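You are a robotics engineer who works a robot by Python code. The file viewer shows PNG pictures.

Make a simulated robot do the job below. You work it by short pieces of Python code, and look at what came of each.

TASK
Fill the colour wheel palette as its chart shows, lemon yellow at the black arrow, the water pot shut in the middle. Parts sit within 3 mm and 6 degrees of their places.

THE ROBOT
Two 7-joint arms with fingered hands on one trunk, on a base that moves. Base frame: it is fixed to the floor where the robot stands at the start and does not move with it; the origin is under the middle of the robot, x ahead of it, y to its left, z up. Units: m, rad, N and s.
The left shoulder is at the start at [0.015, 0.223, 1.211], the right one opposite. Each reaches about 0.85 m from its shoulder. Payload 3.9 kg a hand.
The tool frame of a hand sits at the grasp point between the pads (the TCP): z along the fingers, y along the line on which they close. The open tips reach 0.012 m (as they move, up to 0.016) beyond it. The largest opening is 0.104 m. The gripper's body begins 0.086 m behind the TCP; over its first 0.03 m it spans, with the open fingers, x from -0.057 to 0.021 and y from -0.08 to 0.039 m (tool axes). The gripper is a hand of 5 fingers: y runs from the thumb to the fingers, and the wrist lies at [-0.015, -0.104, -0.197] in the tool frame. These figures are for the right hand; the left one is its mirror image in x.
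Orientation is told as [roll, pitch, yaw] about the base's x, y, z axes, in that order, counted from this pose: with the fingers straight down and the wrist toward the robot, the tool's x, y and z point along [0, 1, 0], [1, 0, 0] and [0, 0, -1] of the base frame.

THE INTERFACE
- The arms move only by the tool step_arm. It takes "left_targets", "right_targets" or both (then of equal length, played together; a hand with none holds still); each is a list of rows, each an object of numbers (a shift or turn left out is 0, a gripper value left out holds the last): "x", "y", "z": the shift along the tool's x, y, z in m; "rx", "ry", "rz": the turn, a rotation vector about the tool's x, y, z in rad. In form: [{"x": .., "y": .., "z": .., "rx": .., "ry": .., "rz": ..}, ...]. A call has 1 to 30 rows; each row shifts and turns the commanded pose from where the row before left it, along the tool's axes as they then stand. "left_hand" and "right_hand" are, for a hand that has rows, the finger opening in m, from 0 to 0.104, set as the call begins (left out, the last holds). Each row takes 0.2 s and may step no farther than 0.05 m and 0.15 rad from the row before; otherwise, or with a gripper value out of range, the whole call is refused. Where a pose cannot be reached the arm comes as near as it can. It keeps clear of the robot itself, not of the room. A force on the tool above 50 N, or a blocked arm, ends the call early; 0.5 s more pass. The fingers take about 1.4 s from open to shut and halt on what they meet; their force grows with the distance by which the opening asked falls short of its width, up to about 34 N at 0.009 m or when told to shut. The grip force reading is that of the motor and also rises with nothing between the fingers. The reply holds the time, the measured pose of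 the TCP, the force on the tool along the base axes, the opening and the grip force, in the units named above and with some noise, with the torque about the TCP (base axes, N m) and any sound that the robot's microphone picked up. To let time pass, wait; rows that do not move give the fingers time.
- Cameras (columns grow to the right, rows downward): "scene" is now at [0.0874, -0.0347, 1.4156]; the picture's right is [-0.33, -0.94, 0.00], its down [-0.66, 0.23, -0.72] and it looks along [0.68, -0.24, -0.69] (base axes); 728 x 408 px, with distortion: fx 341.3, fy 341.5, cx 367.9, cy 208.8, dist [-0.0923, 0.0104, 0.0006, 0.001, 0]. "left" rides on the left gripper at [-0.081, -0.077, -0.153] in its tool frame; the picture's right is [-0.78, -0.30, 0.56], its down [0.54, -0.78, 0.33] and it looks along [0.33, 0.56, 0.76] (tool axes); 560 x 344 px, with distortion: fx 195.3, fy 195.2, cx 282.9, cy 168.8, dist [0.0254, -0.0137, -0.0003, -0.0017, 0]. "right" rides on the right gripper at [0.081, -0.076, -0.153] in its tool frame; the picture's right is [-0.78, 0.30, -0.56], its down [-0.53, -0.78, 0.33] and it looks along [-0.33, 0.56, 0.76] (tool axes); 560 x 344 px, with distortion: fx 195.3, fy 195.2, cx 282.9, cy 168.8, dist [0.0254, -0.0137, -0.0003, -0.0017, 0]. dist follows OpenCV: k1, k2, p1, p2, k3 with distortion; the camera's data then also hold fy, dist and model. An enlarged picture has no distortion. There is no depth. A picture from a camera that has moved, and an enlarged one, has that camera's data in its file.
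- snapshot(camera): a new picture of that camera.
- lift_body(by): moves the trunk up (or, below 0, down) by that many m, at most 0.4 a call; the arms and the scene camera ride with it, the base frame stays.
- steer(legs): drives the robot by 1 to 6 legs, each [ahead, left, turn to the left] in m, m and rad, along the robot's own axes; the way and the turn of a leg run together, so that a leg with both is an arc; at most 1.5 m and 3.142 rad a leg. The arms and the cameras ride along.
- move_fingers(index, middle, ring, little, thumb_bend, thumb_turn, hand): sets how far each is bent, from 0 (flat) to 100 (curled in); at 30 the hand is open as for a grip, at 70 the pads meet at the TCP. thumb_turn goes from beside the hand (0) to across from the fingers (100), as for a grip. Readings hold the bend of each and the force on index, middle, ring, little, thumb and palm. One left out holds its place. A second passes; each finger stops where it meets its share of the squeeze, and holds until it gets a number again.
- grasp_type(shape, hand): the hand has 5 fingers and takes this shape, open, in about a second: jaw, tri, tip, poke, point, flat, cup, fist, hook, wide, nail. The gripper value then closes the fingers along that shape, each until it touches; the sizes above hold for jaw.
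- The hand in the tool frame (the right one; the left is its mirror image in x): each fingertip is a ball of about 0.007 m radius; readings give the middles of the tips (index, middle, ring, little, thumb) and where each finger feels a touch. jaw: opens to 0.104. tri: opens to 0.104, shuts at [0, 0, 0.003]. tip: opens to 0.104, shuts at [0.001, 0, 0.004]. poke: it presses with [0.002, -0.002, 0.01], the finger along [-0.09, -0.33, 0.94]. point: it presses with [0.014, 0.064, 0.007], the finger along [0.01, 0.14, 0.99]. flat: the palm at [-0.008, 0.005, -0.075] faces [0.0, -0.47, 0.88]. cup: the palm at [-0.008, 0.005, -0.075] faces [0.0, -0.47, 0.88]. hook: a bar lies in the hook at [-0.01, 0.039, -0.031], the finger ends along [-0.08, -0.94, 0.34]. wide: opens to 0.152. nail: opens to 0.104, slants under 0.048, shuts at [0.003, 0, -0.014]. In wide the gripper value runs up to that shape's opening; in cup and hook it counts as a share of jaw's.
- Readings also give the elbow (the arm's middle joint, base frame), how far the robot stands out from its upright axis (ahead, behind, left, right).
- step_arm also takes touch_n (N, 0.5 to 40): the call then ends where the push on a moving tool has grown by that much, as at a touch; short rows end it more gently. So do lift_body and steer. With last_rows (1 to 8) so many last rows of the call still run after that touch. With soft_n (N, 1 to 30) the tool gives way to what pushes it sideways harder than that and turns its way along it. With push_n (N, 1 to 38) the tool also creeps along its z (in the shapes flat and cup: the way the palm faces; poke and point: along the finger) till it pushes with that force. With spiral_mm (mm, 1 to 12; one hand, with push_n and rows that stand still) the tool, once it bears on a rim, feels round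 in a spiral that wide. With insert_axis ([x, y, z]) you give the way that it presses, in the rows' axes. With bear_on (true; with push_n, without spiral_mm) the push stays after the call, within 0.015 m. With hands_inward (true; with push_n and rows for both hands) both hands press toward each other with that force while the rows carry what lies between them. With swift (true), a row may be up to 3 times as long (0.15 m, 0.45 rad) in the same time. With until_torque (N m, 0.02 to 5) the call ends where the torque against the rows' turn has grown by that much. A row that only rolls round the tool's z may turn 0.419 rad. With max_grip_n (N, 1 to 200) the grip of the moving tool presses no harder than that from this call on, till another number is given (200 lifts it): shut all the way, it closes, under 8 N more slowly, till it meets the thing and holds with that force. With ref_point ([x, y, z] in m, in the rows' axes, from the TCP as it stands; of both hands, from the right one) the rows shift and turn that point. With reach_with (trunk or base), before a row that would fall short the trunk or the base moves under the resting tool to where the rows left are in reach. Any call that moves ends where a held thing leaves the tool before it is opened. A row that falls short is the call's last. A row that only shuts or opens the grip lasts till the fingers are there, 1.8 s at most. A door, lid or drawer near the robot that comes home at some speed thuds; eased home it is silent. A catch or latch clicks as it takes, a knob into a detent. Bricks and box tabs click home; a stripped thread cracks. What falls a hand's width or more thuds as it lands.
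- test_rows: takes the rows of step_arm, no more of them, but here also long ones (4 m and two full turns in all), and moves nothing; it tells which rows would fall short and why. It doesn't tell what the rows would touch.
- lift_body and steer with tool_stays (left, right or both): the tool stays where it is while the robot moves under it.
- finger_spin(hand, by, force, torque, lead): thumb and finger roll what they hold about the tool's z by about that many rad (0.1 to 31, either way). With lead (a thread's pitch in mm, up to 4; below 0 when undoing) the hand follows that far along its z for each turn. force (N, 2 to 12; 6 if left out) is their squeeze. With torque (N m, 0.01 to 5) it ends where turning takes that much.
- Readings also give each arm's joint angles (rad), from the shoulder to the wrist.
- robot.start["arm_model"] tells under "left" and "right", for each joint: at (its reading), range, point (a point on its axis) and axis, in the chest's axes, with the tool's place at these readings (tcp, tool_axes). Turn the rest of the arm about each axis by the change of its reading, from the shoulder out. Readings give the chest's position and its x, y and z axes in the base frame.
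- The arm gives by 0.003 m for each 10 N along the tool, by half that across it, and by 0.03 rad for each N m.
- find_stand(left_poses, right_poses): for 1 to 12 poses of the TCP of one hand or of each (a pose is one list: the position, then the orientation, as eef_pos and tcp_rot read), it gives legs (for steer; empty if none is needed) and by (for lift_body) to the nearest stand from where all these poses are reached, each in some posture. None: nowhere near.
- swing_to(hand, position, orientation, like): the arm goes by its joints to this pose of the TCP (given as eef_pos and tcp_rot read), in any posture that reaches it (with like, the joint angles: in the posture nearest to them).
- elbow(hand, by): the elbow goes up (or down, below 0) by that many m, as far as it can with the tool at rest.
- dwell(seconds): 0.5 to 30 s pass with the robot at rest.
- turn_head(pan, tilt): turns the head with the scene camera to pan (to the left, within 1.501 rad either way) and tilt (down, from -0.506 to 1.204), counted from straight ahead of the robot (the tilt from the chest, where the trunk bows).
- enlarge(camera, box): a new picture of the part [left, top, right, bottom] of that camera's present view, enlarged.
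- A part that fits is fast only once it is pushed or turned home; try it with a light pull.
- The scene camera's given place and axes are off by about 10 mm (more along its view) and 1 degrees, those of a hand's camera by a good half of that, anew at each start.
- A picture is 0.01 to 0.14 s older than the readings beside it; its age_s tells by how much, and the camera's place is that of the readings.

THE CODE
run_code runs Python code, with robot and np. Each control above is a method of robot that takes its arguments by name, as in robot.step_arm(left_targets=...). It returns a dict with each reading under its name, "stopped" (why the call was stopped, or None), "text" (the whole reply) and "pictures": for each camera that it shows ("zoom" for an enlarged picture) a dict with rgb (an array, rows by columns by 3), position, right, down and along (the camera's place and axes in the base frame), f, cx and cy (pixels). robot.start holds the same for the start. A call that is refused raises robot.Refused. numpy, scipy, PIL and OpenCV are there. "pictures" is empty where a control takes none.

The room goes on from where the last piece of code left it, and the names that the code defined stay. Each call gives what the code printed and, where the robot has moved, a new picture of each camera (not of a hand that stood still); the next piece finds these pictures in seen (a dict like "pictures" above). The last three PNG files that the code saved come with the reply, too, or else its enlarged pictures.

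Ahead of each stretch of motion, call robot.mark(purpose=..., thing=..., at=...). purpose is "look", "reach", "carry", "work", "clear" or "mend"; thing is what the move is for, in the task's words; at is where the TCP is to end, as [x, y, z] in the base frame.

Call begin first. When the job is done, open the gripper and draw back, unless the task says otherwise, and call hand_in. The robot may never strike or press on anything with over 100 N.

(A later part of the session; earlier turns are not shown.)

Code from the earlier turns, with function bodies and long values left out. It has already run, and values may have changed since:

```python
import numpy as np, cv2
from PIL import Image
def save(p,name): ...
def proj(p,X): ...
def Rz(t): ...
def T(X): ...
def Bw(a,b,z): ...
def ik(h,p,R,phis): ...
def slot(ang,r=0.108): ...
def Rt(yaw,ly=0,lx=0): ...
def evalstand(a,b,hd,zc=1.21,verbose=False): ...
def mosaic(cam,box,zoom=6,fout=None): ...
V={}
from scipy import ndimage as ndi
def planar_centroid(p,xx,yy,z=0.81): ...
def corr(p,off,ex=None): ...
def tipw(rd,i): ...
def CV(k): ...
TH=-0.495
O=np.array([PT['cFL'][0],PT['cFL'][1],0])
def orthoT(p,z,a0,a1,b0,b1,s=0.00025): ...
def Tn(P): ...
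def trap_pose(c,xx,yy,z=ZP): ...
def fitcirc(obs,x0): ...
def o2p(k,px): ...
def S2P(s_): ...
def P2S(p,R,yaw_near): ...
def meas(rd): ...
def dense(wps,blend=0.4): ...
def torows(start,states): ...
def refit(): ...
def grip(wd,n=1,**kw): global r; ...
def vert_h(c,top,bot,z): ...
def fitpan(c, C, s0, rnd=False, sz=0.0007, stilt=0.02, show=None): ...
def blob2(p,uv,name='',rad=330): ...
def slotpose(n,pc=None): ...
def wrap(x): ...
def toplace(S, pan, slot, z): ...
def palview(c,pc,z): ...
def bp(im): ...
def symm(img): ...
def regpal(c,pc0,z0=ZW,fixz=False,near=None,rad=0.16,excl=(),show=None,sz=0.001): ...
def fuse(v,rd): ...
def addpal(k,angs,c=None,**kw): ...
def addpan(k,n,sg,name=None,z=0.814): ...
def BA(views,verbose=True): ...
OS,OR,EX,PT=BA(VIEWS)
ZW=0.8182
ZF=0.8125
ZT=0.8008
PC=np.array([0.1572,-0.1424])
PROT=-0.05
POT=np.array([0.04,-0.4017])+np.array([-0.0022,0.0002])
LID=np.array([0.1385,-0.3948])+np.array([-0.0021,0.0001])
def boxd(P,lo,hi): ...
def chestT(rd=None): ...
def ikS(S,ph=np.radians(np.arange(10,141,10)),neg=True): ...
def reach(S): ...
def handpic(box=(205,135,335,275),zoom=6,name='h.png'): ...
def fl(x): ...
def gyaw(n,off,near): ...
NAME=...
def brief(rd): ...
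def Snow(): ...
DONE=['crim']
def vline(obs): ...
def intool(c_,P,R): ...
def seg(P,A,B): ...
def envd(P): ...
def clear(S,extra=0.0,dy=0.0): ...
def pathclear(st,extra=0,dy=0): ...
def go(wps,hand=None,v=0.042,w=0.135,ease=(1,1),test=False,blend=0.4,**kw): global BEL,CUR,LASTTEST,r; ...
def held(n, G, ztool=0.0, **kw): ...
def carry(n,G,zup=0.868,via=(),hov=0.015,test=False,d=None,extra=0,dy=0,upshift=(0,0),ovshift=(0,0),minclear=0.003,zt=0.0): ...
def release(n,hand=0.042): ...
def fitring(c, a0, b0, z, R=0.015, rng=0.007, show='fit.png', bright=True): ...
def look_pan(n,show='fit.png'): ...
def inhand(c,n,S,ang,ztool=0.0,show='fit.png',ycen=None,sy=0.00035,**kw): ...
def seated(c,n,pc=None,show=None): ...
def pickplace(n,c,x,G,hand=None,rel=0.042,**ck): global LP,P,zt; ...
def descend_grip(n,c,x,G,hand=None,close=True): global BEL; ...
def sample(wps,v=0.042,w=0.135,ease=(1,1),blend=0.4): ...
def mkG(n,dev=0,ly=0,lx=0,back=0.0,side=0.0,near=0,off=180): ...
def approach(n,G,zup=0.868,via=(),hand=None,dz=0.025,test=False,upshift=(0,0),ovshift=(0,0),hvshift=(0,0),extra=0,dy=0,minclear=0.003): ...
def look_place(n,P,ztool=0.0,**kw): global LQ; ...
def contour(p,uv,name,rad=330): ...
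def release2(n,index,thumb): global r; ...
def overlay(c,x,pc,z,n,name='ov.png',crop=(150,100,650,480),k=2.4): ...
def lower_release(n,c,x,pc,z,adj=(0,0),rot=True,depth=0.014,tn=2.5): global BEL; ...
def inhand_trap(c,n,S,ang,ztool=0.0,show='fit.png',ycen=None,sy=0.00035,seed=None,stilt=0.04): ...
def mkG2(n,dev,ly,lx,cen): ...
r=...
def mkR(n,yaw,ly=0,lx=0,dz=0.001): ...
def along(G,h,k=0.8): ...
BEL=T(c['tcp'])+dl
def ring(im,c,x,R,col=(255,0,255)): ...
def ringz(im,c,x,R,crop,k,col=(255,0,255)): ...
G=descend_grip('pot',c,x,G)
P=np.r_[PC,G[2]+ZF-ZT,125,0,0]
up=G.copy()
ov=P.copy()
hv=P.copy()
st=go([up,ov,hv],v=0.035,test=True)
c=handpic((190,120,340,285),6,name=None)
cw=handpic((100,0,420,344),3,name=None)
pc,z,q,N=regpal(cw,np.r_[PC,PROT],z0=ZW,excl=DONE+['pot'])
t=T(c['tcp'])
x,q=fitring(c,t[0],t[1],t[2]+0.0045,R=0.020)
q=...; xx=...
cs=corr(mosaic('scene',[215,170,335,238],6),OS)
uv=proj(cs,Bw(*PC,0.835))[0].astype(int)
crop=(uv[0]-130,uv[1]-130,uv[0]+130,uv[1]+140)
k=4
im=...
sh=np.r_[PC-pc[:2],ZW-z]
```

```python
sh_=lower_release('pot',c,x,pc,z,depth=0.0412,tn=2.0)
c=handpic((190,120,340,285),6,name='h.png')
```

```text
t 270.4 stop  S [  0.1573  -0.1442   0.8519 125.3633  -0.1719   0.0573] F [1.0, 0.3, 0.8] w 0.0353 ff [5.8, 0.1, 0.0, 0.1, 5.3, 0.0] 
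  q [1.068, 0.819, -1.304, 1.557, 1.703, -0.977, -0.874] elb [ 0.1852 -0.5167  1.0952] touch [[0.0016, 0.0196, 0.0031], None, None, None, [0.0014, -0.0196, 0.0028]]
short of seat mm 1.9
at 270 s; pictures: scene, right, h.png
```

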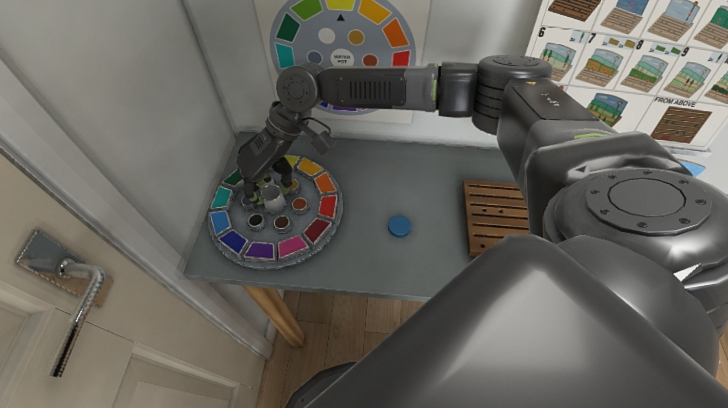

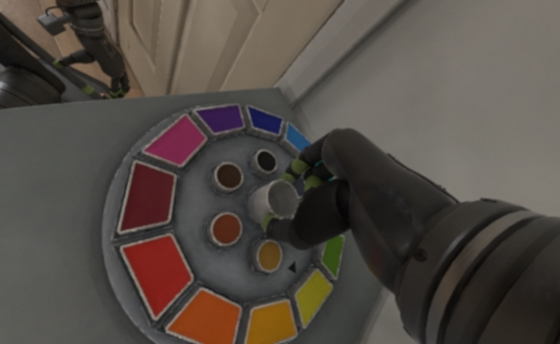

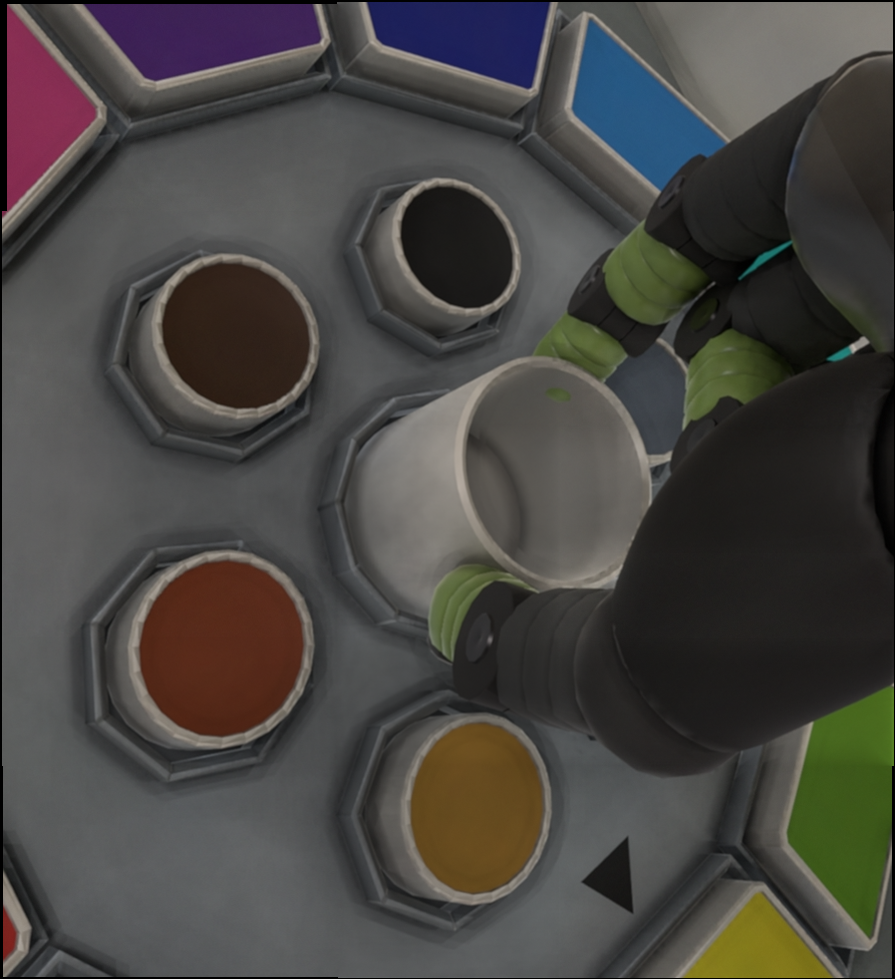

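```python
robot.mark(purpose='clear',thing='water pot',at=fl(Bw(BEL[0],BEL[1],0.885)));grip(0.059)
POT=np.array(PC).copy();POTZ=ZF+0.0412
cs=corr(mosaic('scene',[215,170,335,238],6),OS);V['potS3']=cs
xx,q=fitring(cs,*PC,POTZ,R=0.020,show=None,rng=0.003);print((xx[:2]-PC)*1e3,q)
uv=proj(cs,Bw(*PC,0.835))[0].astype(int);crop=(uv[0]-130,uv[1]-130,uv[0]+130,uv[1]+140);k=4
im=cv2.resize(np.clip(cs['rgb'][crop[1]:crop[3],crop[0]:crop[2]]*1.4,0,255).astype(np.uint8),None,fx=k,fy=k,interpolation=cv2.INTER_CUBIC)
ringz(im,cs,np.r_[PC,POTZ],0.020,crop,k);ringz(im,cs,np.r_[PC,ZW],0.021,crop,k,(255,0,0))
Image.fromarray(im).save('s.png')
c=handpic((190,120,340,285),6,name=None);V['potR']=c;xx,q=fitring(c,*PC,POTZ,R=0.020,rng=0.004);print(xx,q,T(c['tcp']))
for m_ in ['black','umber','sienna','ochre']:
    x2,q=fitring(c,*slotpose(m_)[:2],ZF+0.014,show=None,rng=0.004);print(m_,((x2[:2]-slotpose(m_)[:2])*1e3).round(1),round(q,1))
```

```text
t 272.2 stop  S [  0.1568  -0.1447   0.8504 125.3633  -0.1719   0.0573] F [0.0, -0.2, 0.4] w 0.0596 ff [0.0, 0.1, 0.0, 0.1, 0.1, 0.0] 
  q [1.066, 0.819, -1.306, 1.559, 1.702, -0.976, -0.873] elb [ 0.1844 -0.5184  1.0929] touch None
[0.7621 0.3283] 28.927007501775567
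[ 0.1568 -0.1437  0.8537  0.      0.      0.      0.    ] 44.67573686079545 [ 0.1568 -0.1445  0.8505]
black [-0.8 -2. ] 45.3
umber [-1.1 -1.4] 49.2
sienna [-1.  -1.4] 51.0
ochre [-0.1 -1.2] 27.3
at 272 s; pictures: scene, right, s.png, fit.png
```

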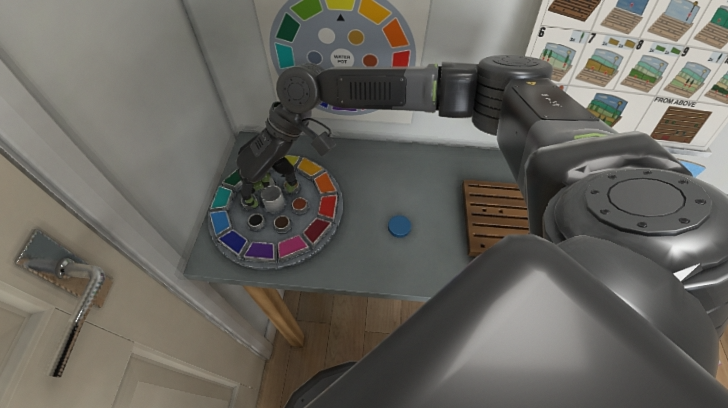

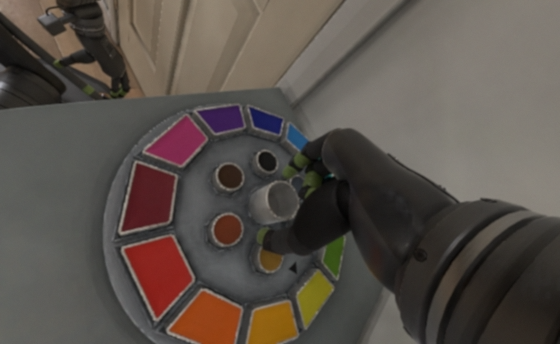

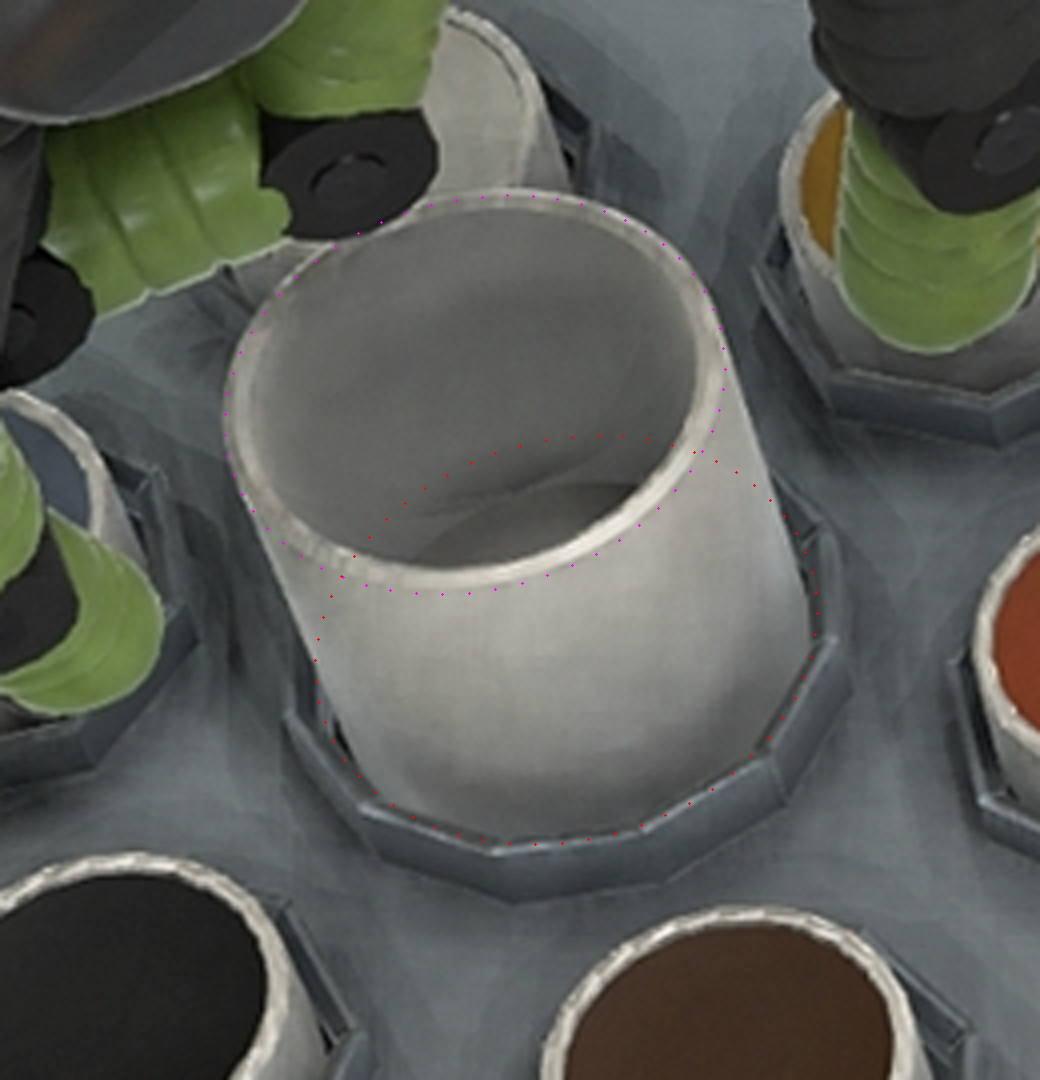

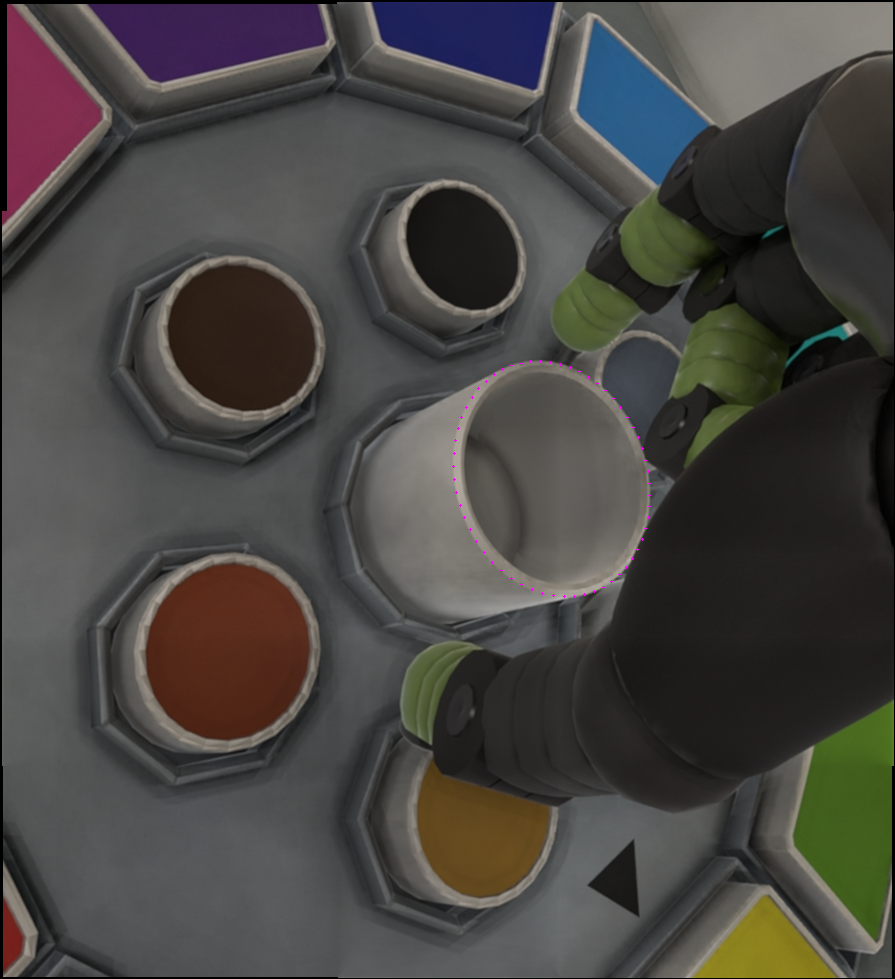

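```python
def lidmask(c):
    f=cv2.GaussianBlur(c['rgb'].astype(np.float32),(0,0),0.8);s=(f[...,2]-f[...,0])/(f.sum(2)+12)
    m=s>0.5*np.median(s[s>0.15]);lab,nn=ndi.label(m);m=lab==(np.argmax(np.bincount(lab.ravel())[1:])+1)
    m=ndi.binary_fill_holes(m);ct=max(cv2.findContours(m.astype(np.uint8),cv2.RETR_EXTERNAL,cv2.CHAIN_APPROX_NONE)[0],key=len)[:,0].astype(float)
    h,w=m.shape;return ct[(ct[:,0]>8)&(ct[:,0]<w-8)&(ct[:,1]>8)&(ct[:,1]<h-8)]
th2=np.linspace(0,2*np.pi,180,endpoint=False);U2=np.stack([np.cos(th2),np.sin(th2)],1)
def sil(c,a,b,z0,R,h,ch=0.0006):
    P=np.vstack([np.c_[np.array([a,b])+rr*U2,np.full(180,zz)] for rr,zz in ((R,z0),(R,z0+h-ch),(R-ch,z0+h))])
    return cv2.convexHull(proj(c,P@Rz(TH).T+O).astype(np.float32))
def silres(c,ct,*p):
    hl=sil(c,*p);return np.array([cv2.pointPolygonTest(hl,(float(u),float(v)),True) for u,v in ct])-0.5
from scipy.optimize import least_squares
for k_ in ['lid1','lid2','lid3','potS']:
    cc=V[k_];ct=lidmask(cc)[::4]
    so=least_squares(lambda p:silres(cc,ct,LID[0]+p[0]*1e-3,LID[1]+p[1]*1e-3,ZT,p[2]*1e-3,p[3]*1e-3),[0,0,22.4,9.5],diff_step=None,x_scale=1,jac='3-point',loss='soft_l1') if False else None
    f_=lambda p:silres(cc,ct,LID[0]+(p[0]-10)*1e-3,LID[1]+(p[1]-10)*1e-3,ZT,p[2]*1e-3,p[3]*1e-3)
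    so=least_squares(f_,[10,10,22.4,9.5],diff_step=1e-2,loss='soft_l1');print(k_,(so.x-[10,10,0,0]).round(2),np.std(so.fun).round(2),len(ct))
cc=V['lid3'];Image.fromarray(cv2.resize(np.clip(cc['rgb']*1.6,0,255).astype(np.uint8),None,fx=2,fy=2,interpolation=cv2.INTER_CUBIC)).save('lid.png')
```

```text
lid1 [-0.67  0.7  22.76  8.11] 1.13 356
lid2 [ 0.18  2.41 22.79  7.98] 1.58 423
lid3 [-0.65 -1.36 22.07 11.67] 1.01 166
potS [-0.36  0.45 22.28 11.  ] 0.83 96
at 272 s; pictures: lid.png
```

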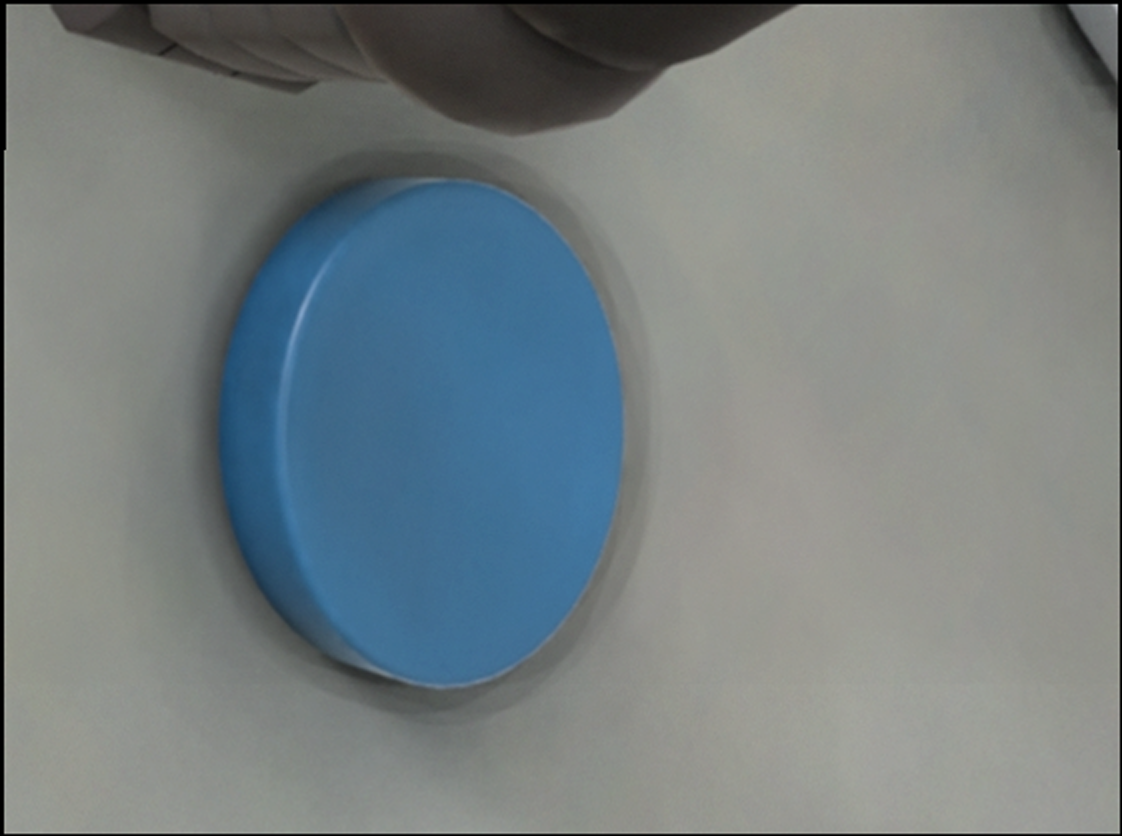

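```python
n='lid'
G=np.r_[LID[:2],0.8125,125,0,0]
S=Snow();up=S.copy();up[2]=0.884;ov=G.copy();ov[2]=0.868;hv=G.copy();hv[2]=0.834
st=go([up,ov,hv],test=True);pcl=[clear(s_,0.012) for s_ in st];print(pcl)
assert LASTTEST.startswith('every') and min(pcl)[0]>0.004
robot.mark(purpose='reach',thing=NAME[n],at=fl(Bw(*G[:3])))
go([up,ov,hv])
c=handpic((190,120,340,285),6,name=None);V['lid4']=c
ct=lidmask(c)[::3]
f_=lambda p:silres(c,ct,LID[0]+(p[0]-10)*1e-3,LID[1]+(p[1]-10)*1e-3,ZT,p[2]*1e-3,p[3]*1e-3)
so=least_squares(f_,[10,10,22.4,10.5],diff_step=1e-2,loss='cauchy');print((so.x-[10,10,0,0]).round(2),np.median(abs(so.fun)).round(2),len(ct),T(c['tcp']))
im=c['rgb'].copy();p=so.x;cv2.polylines(im,[sil(c,LID[0]+(p[0]-10)*1e-3,LID[1]+(p[1]-10)*1e-3,ZT,p[2]*1e-3,p[3]*1e-3).round().astype(np.int32)],True,(255,0,255),1)
ringz(im,c,[LID[0]+(p[0]-10)*1e-3,LID[1]+(p[1]-10)*1e-3,ZT+p[3]*1e-3-0.0003],p[2]*1e-3-0.0003,(0,0),1,(255,255,0));Image.fromarray(im).save('h.png')
```

```text
10 every row is in reach
[(0.0134, 'ttip/pot'), (0.0217, 'itip/pot'), (0.0184, 'itip/pot'), (0.0392, 'itip/pot'), (0.0735, 'itip/pot'), (0.1104, 'wrist/back'), (0.1137, 'wrist/back'), (0.087, 'wrist/card'), (0.0764, 'wrist/card'), (0.0705, 'wrist/shelf')]
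t 275.4 stop  S [  0.1357  -0.3961   0.8369 124.9045   0.1719   0.1146] F [0.4, -0.4, -0.6] w 0.0598 ff [0.0, 0.0, 0.0, 0.0, 0.0, 0.1] 
  q [0.75, 1.532, -1.326, 2.002, 2.0, -0.744, -1.326] elb [ 0.1263 -0.719   1.188 ] touch None
[ 0.54 -1.13 22.45 10.57] 0.33 227 [ 0.1362 -0.3965  0.8367]
at 275 s; pictures: scene, right, h.png
```

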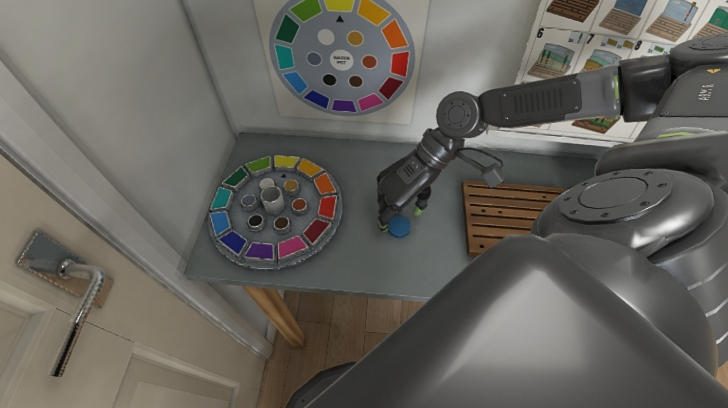

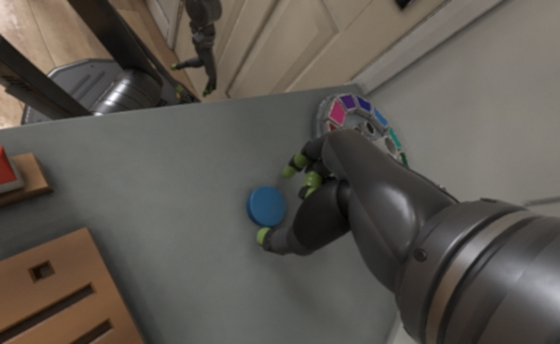

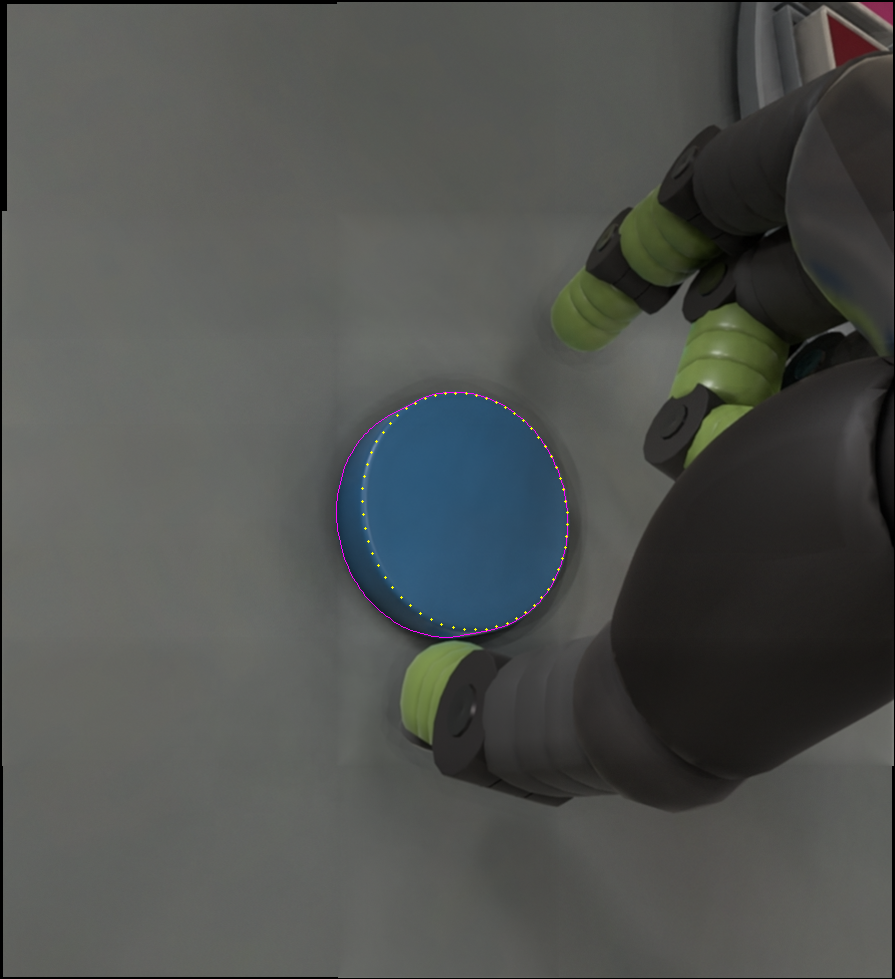

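```python
xl=np.r_[LID[0]+(p[0]-10)*1e-3,LID[1]+(p[1]-10)*1e-3];t=T(c['tcp'])
BEL=np.r_[t[:2]-(xl-LID[:2]),0.85*t[2]+0.15*BEL[2]]
a1=G.copy();a1[2]=0.826;G[2]=0.8116
print(r['right_fingertips'])
go([a1,G],v=0.006,touch_n=1.8)
print(r['right_fingertips'],r['right_ft_force'])
c=handpic((190,120,340,285),6,name='h.png')
ct=lidmask(c)[::3];so=least_squares(f_,[10,10,22.4,10.5],diff_step=1e-2,loss='cauchy');print((so.x-[10,10,0,0]).round(2),np.median(abs(so.fun)).round(2),len(ct),T(c['tcp']))
```

```text
[[-0.0002, 0.0354, 0.0032], [-0.0084, -0.0036, -0.0471], [-0.0246, -0.0065, -0.0542], [-0.0373, -0.0086, -0.0618], [0.0008, -0.0379, 0.0027]]
t 277.6 stop stopped in row 7 (right hand): the force on the tool changed by as muc S [  0.1365  -0.3961   0.8121 124.9045   0.1719   0.1146] F [-0.2, 0.0, -0.7] w 0.0599 ff [0.0, 0.0, 0.0, 0.0, 0.0, 0.1] 
  q [0.717, 1.489, -1.346, 1.955, 1.995, -0.705, -1.363] elb [ 0.1315 -0.7089  1.176 ] touch None
[[0.0001, 0.0369, 0.0042], [-0.0084, -0.0036, -0.0471], [-0.0246, -0.0065, -0.0542], [-0.0373, -0.0086, -0.0618], [0.0008, -0.0379, 0.0027]] [-0.2, 0.0, -0.7]
[ 0.2  -1.62 22.21 10.85] 0.39 259 [ 0.1365 -0.3961  0.812 ]
at 278 s; pictures: scene, right, h.png
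```

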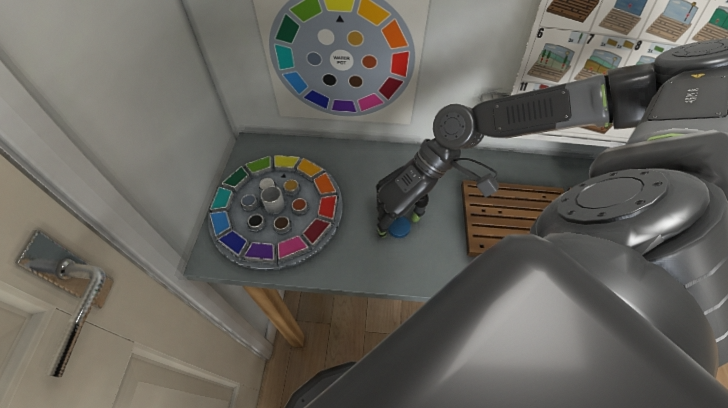

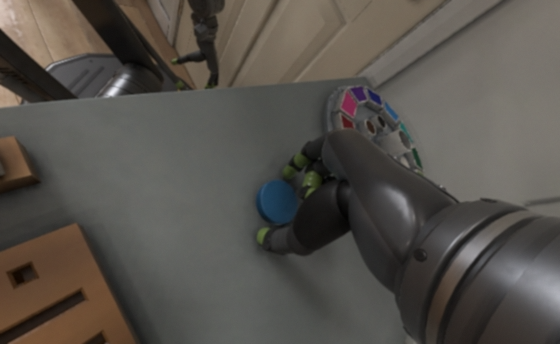

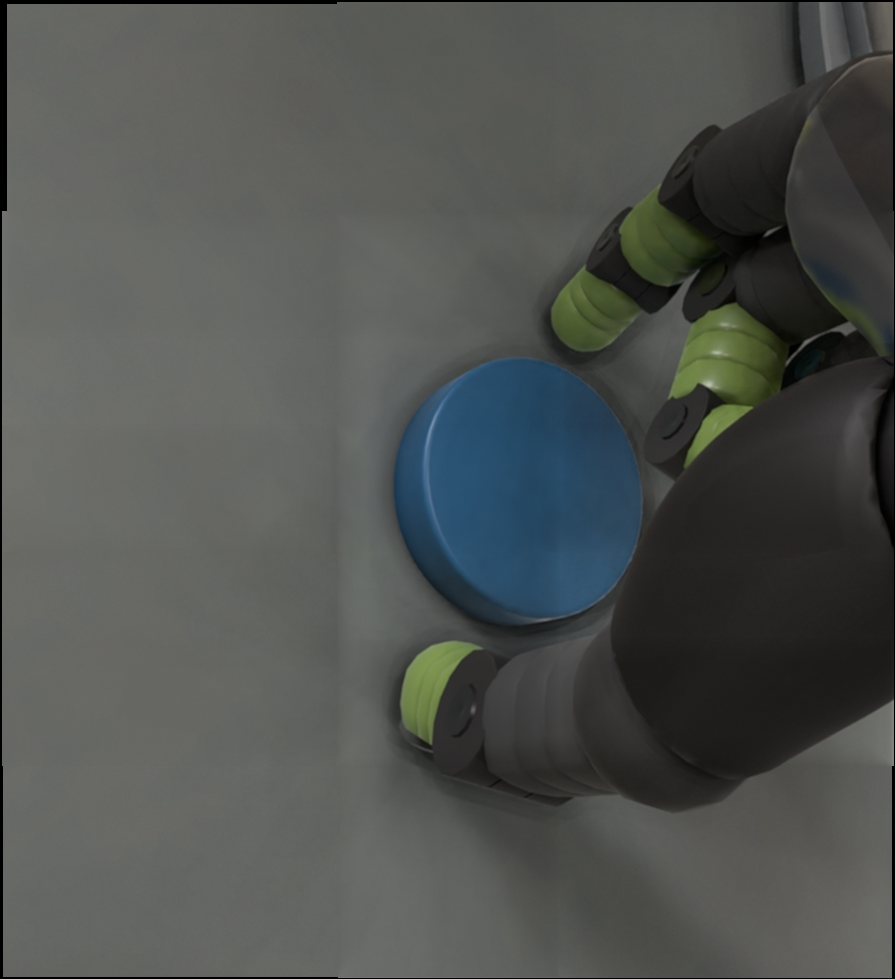

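```python
grip(0.0,max_grip_n=7)
print(r['right_fingertips'])
c=handpic((190,120,340,285),6,name=None);V['lid5']=c
def lidfit(c,x0,fixz=True,tilt=False,show='h.png',R=0.02235,h=0.0106):
    ct=lidmask(c)[::3]
    # drop contour points that border on the fingers (green or dark)
    f=c['rgb'].astype(float);occ=((f[...,1]>f[...,2]*1.3+5)&(f[...,1]>f[...,0]))
    occ=ndi.binary_dilation(ndi.binary_opening(occ,iterations=1),iterations=6)
    ct=ct[~occ[ct[:,1].astype(int),ct[:,0].astype(int)]]
    def prm(p): return (x0[0]+(p[0]-10)*1e-3,x0[1]+(p[1]-10)*1e-3,x0[2]+(0 if fixz else (p[2]-10)*1e-3),R,h)
    so=least_squares(lambda p:silres(c,ct,*prm(p)),[10,10,10],diff_step=1e-2,loss='cauchy',f_scale=0.7)
    q=prm(so.x);im=c['rgb'].copy();cv2.polylines(im,[sil(c,*q).round().astype(np.int32)],True,(255,0,255),1)
    ringz(im,c,[q[0],q[1],q[2]+h-0.0004],R-0.0004,(0,0),1,(255,255,0))
    if show: Image.fromarray(im).save(show)
    return np.array(q[:3]),round(float(np.median(abs(so.fun))),2),int((abs(so.fun)<1).sum())
t=T(c['tcp']);xl,e,N=lidfit(c,[t[0],t[1],ZT]);print(xl,e,N,t,'in tool',((Rz(-TH)@c['R']).T@(xl-t)*1e3).round(1))
xl2,e,N=lidfit(c,[t[0],t[1],ZT],fixz=False,show=None);print(xl2,e,N,'in tool',((Rz(-TH)@c['R']).T@(xl2-t)*1e3).round(1))
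```

```text
t 279.0 stop  S [  0.1365  -0.3959   0.8124 124.9045   0.1719   0.1146] F [0.0, 0.1, -0.5] w 0.0401 ff [5.8, 0.1, 0.0, 0.0, 5.6, 0.1] 
  q [0.717, 1.489, -1.346, 1.955, 1.995, -0.705, -1.361] elb [ 0.1315 -0.7089  1.176 ] touch [[-0.0013, 0.0212, 0.003], None, None, None, [0.0003, -0.0242, 0.0036]]
[[0.0, 0.0256, 0.0033], [-0.0082, -0.0028, -0.0503], [-0.0249, -0.0066, -0.0578], [-0.0357, -0.0081, -0.0634], [-0.0002, -0.0284, 0.0027]]
[ 0.137  -0.3969  0.8008] 0.37 171 [ 0.1365 -0.3959  0.8122] in tool [ 0.1 -1.2 11.4]
[ 0.137  -0.397   0.8008] 0.37 171 in tool [ 0.1 -1.2 11.4]
at 279 s; pictures: scene, right, h.png
```

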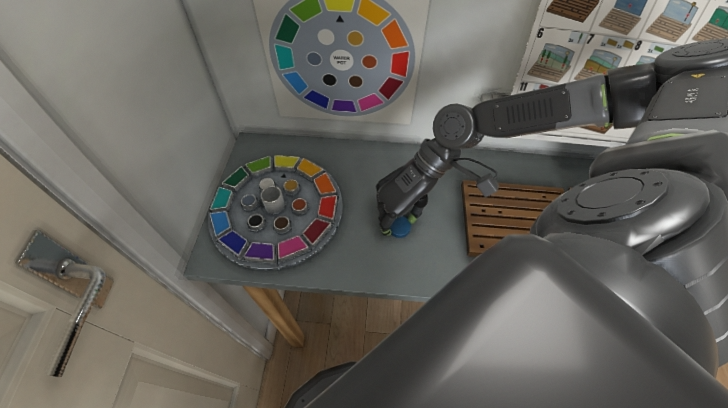

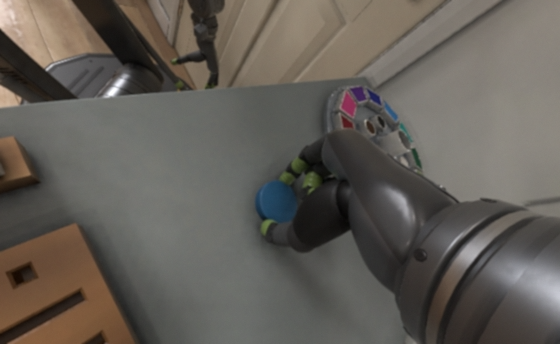

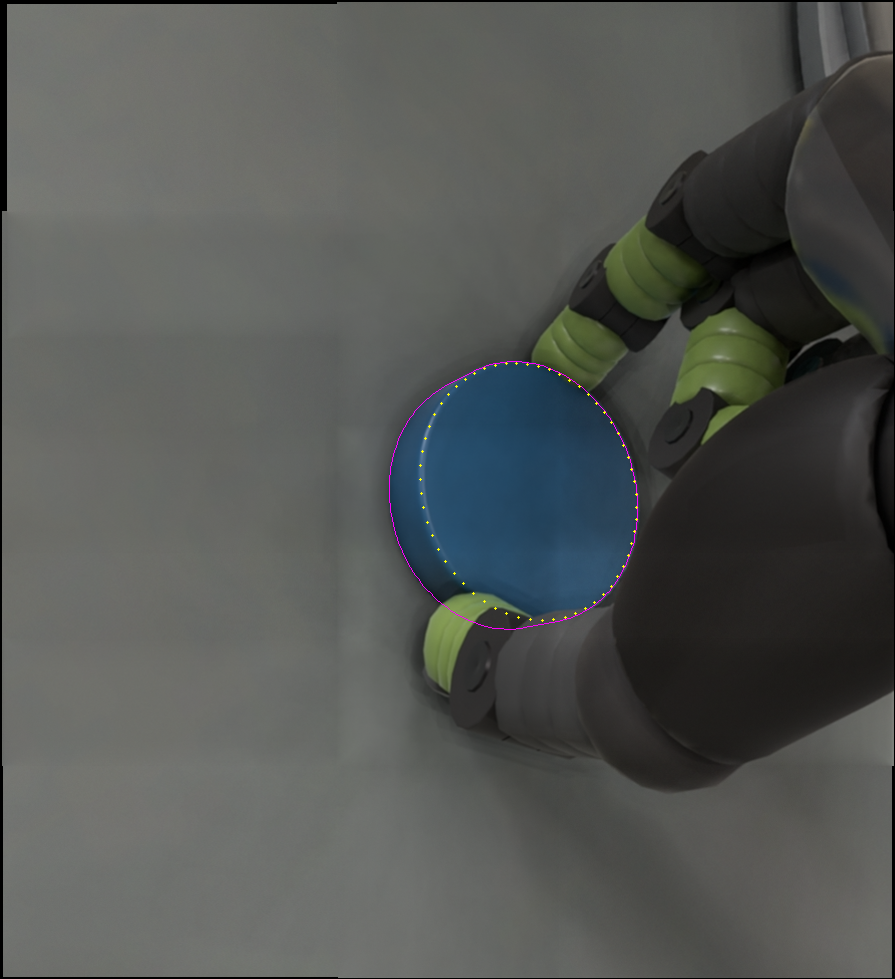

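```python
lid_in=(Rz(-TH)@c['R']).T@(xl-t);offs=(t-xl)
P=np.r_[PC+offs[:2],POTZ+0.0114-0.008,125,0,0]
up=G.copy();up[2]=0.872;up[:2]+=(0.001,0.012);ov=P.copy();ov[2]=0.893;hv=P.copy();hv[2]=POTZ+0.0114+0.007
st=go([up,ov,hv],v=0.033,test=True);print(pathclear(st,0.01));print(np.array([s_[:3] for s_ in st]).round(4))
assert LASTTEST.startswith('every')
robot.mark(purpose='carry',thing=NAME[n],at=fl(Bw(*P[:3])))
go([up,ov,hv],v=0.033)
c=handpic((190,120,340,285),6,name='h0.png');V['lid6']=c;cw=handpic((100,0,420,344),3,name=None)
cs=corr(mosaic('scene',[215,160,335,228],6),OS);V['lidS']=cs;save(cs,'s.png')
```

```text
12 every row is in reach
(0.0152, 'ttip/pot')
[[ 0.1366 -0.3928  0.8215]
 [ 0.1369 -0.3888  0.8417]
 [ 0.138  -0.3745  0.869 ]
 [ 0.1405 -0.3438  0.8754]
 [ 0.143  -0.3122  0.8781]
 [ 0.1455 -0.2806  0.8809]
 [ 0.1481 -0.2489  0.8836]
 [ 0.1506 -0.2173  0.8864]
 [ 0.1531 -0.1857  0.8891]
 [ 0.1556 -0.1541  0.8919]
 [ 0.1566 -0.1414  0.8817]
 [ 0.1566 -0.1414  0.8721]]
t 282.4 stop  S [  0.1557  -0.1427   0.8733 124.9036  -0.4011  -0.1719] F [0.6, -1.0, -0.2] w 0.0384 ff [6.5, 0.0, 0.0, 0.2, 6.7, 0.0] 
  q [1.059, 0.824, -1.236, 1.593, 1.674, -1.028, -0.826] elb [ 0.185  -0.5203  1.0952] touch [[-0.0016, 0.0214, 0.004], None, None, None, [-0.0002, -0.0243, 0.0043]]
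at 282 s; pictures: scene, right, h0.png, s.png
```

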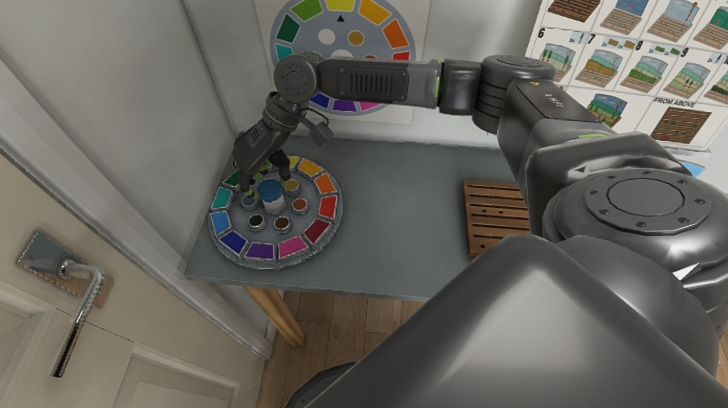

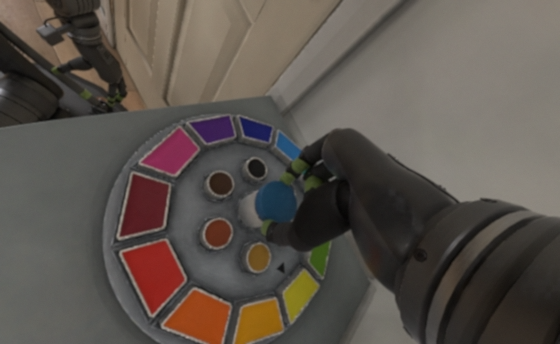

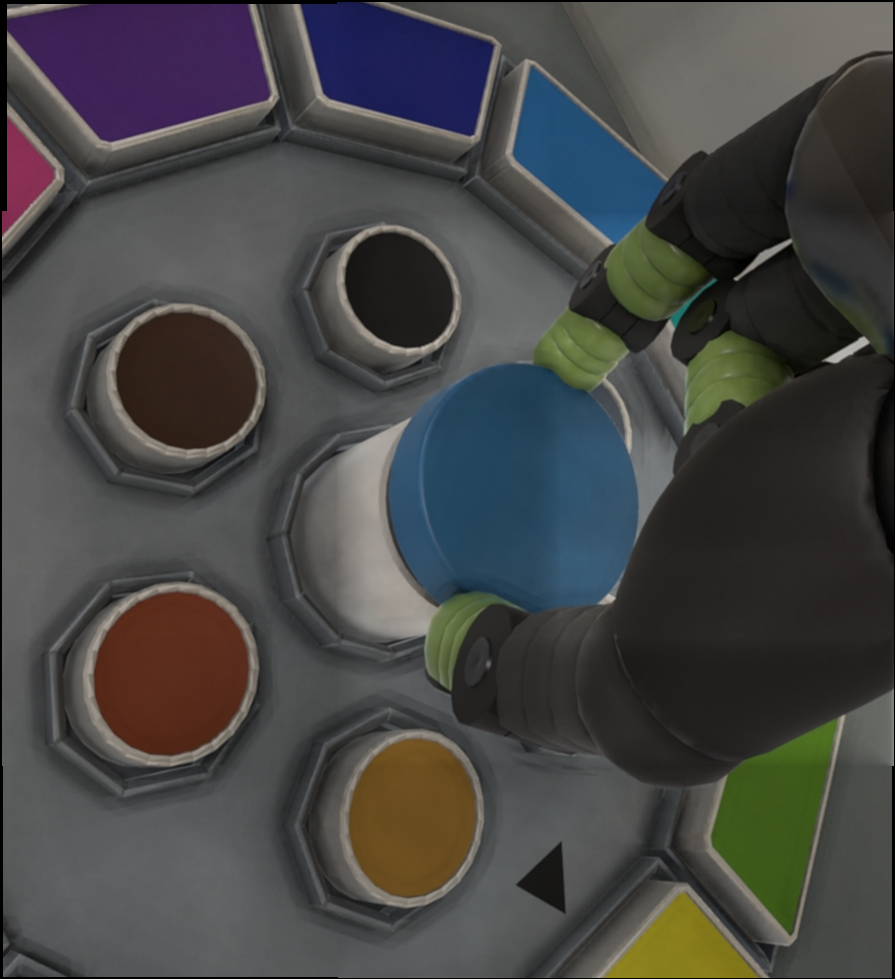

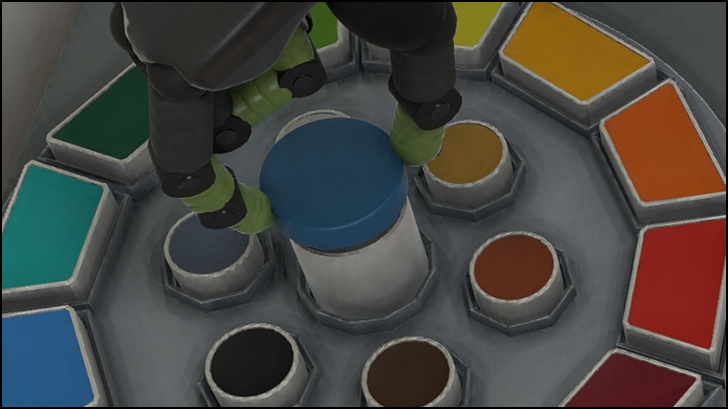

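```python
def cropc(c,box):
    q=dict(c);q['rgb']=c['rgb'][box[1]:box[3],box[0]:box[2]].copy();q['cx']=c['cx']-box[0];q['cy']=c['cy']-box[1];return q
c1=cropc(c,(260,335,680,690));c2=cropc(cs,(220,90,470,360))
t=T(c['tcp'])
def refoff(cc,names):
    o=[]
    for m_ in names:
        x2,q=fitring(cc,*slotpose(m_)[:2],ZF+0.014,show=None,rng=0.004);o.append((x2[:2]-slotpose(m_)[:2])*1e3)
    return np.array(o)
nm=['black','umber','sienna','ochre']
o1=refoff(c,nm);o2=refoff(cs,['sienna']);print(o1.round(1),o1.mean(0),o2)
o0=refoff(V['potR'],nm[:3]);potR=fitring(V['potR'],*PC,POTZ,R=0.020,rng=0.004,show=None)[0][:2]
potw=potR+(o1[:3].mean(0)-o0.mean(0))*1e-3;print('pot in this wrist view',potw)
pots=fitring(V['potS3'],*PC,POTZ,R=0.020,rng=0.003,show=None)[0][:2]+(o2[0]-refoff(V['potS3'],['sienna'])[0])*1e-3;print('pot in this scene view',pots)
for dz in (-0.002,-0.001,0,0.001,0.002):
    z0=t[2]-0.0114+dz
    a,e1,N1=lidfit(c1,[t[0],t[1],z0],show=None);b,e2,N2=lidfit(c2,[t[0],t[1],z0],show=None)
    print(round(z0,4),'wrist',((a[:2]-potw)*1e3).round(1),e1,N1,'scene',((b[:2]-pots)*1e3).round(1),e2,N2,'in tool',((Rz(-TH)@c['R']).T@(a-t)*1e3).round(1))
def show2(z0):
  for cc,pp,nm_,k in ((c1,potw,'h.png',3),(c2,pots,'s.png',4)):
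    a,_,_=lidfit(cc,[t[0],t[1],z0],show=None)
    im=cv2.resize(np.clip(cc['rgb']*1.6,0,255).astype(np.uint8),None,fx=k,fy=k,interpolation=cv2.INTER_CUBIC)
    ringz(im,cc,a,0.02235,(0,0),k);ringz(im,cc,a+[0,0,0.0102],0.02195,(0,0),k,(255,255,0));ringz(im,cc,np.r_[pp,POTZ],0.020,(0,0),k,(255,0,0));ringz(im,cc,np.r_[pp,ZW],0.020,(0,0),k,(255,0,0))
    Image.fromarray(im).save(nm_)
show2(t[2]-0.0114)
```

```text
[[-1.1 -2.7]
 [-1.2 -2.1]
 [-1.1 -2. ]
 [-0.5 -1.7]] [-0.9552 -2.1314] [[-0.2195  0.4145]]
pot in this wrist view [ 0.1566 -0.1445]
pot in this scene view [ 0.1579 -0.1421]
0.8599 wrist [0.4 1.2] 1.49 71 scene [1.  1.1] 0.59 83 in tool [-0.4 -0.7 13.4]
0.8609 wrist [0.3 0.7] 1.05 101 scene [0.3 0.7] 0.5 89 in tool [-0.1 -1.  12.4]
0.8619 wrist [ 0.3 -0.1] 0.81 132 scene [-0.4  0.3] 0.44 90 in tool [ 0.4 -1.6 11.4]
0.8629 wrist [ 0.3 -0.7] 0.68 126 scene [-1.1 -0.1] 0.42 92 in tool [ 0.7 -2.2 10.4]
0.8639 wrist [ 0.4 -1.4] 0.78 110 scene [-1.8 -0.5] 0.42 91 in tool [ 1.1 -2.7  9.4]
at 282 s; pictures: h.png, s.png
```

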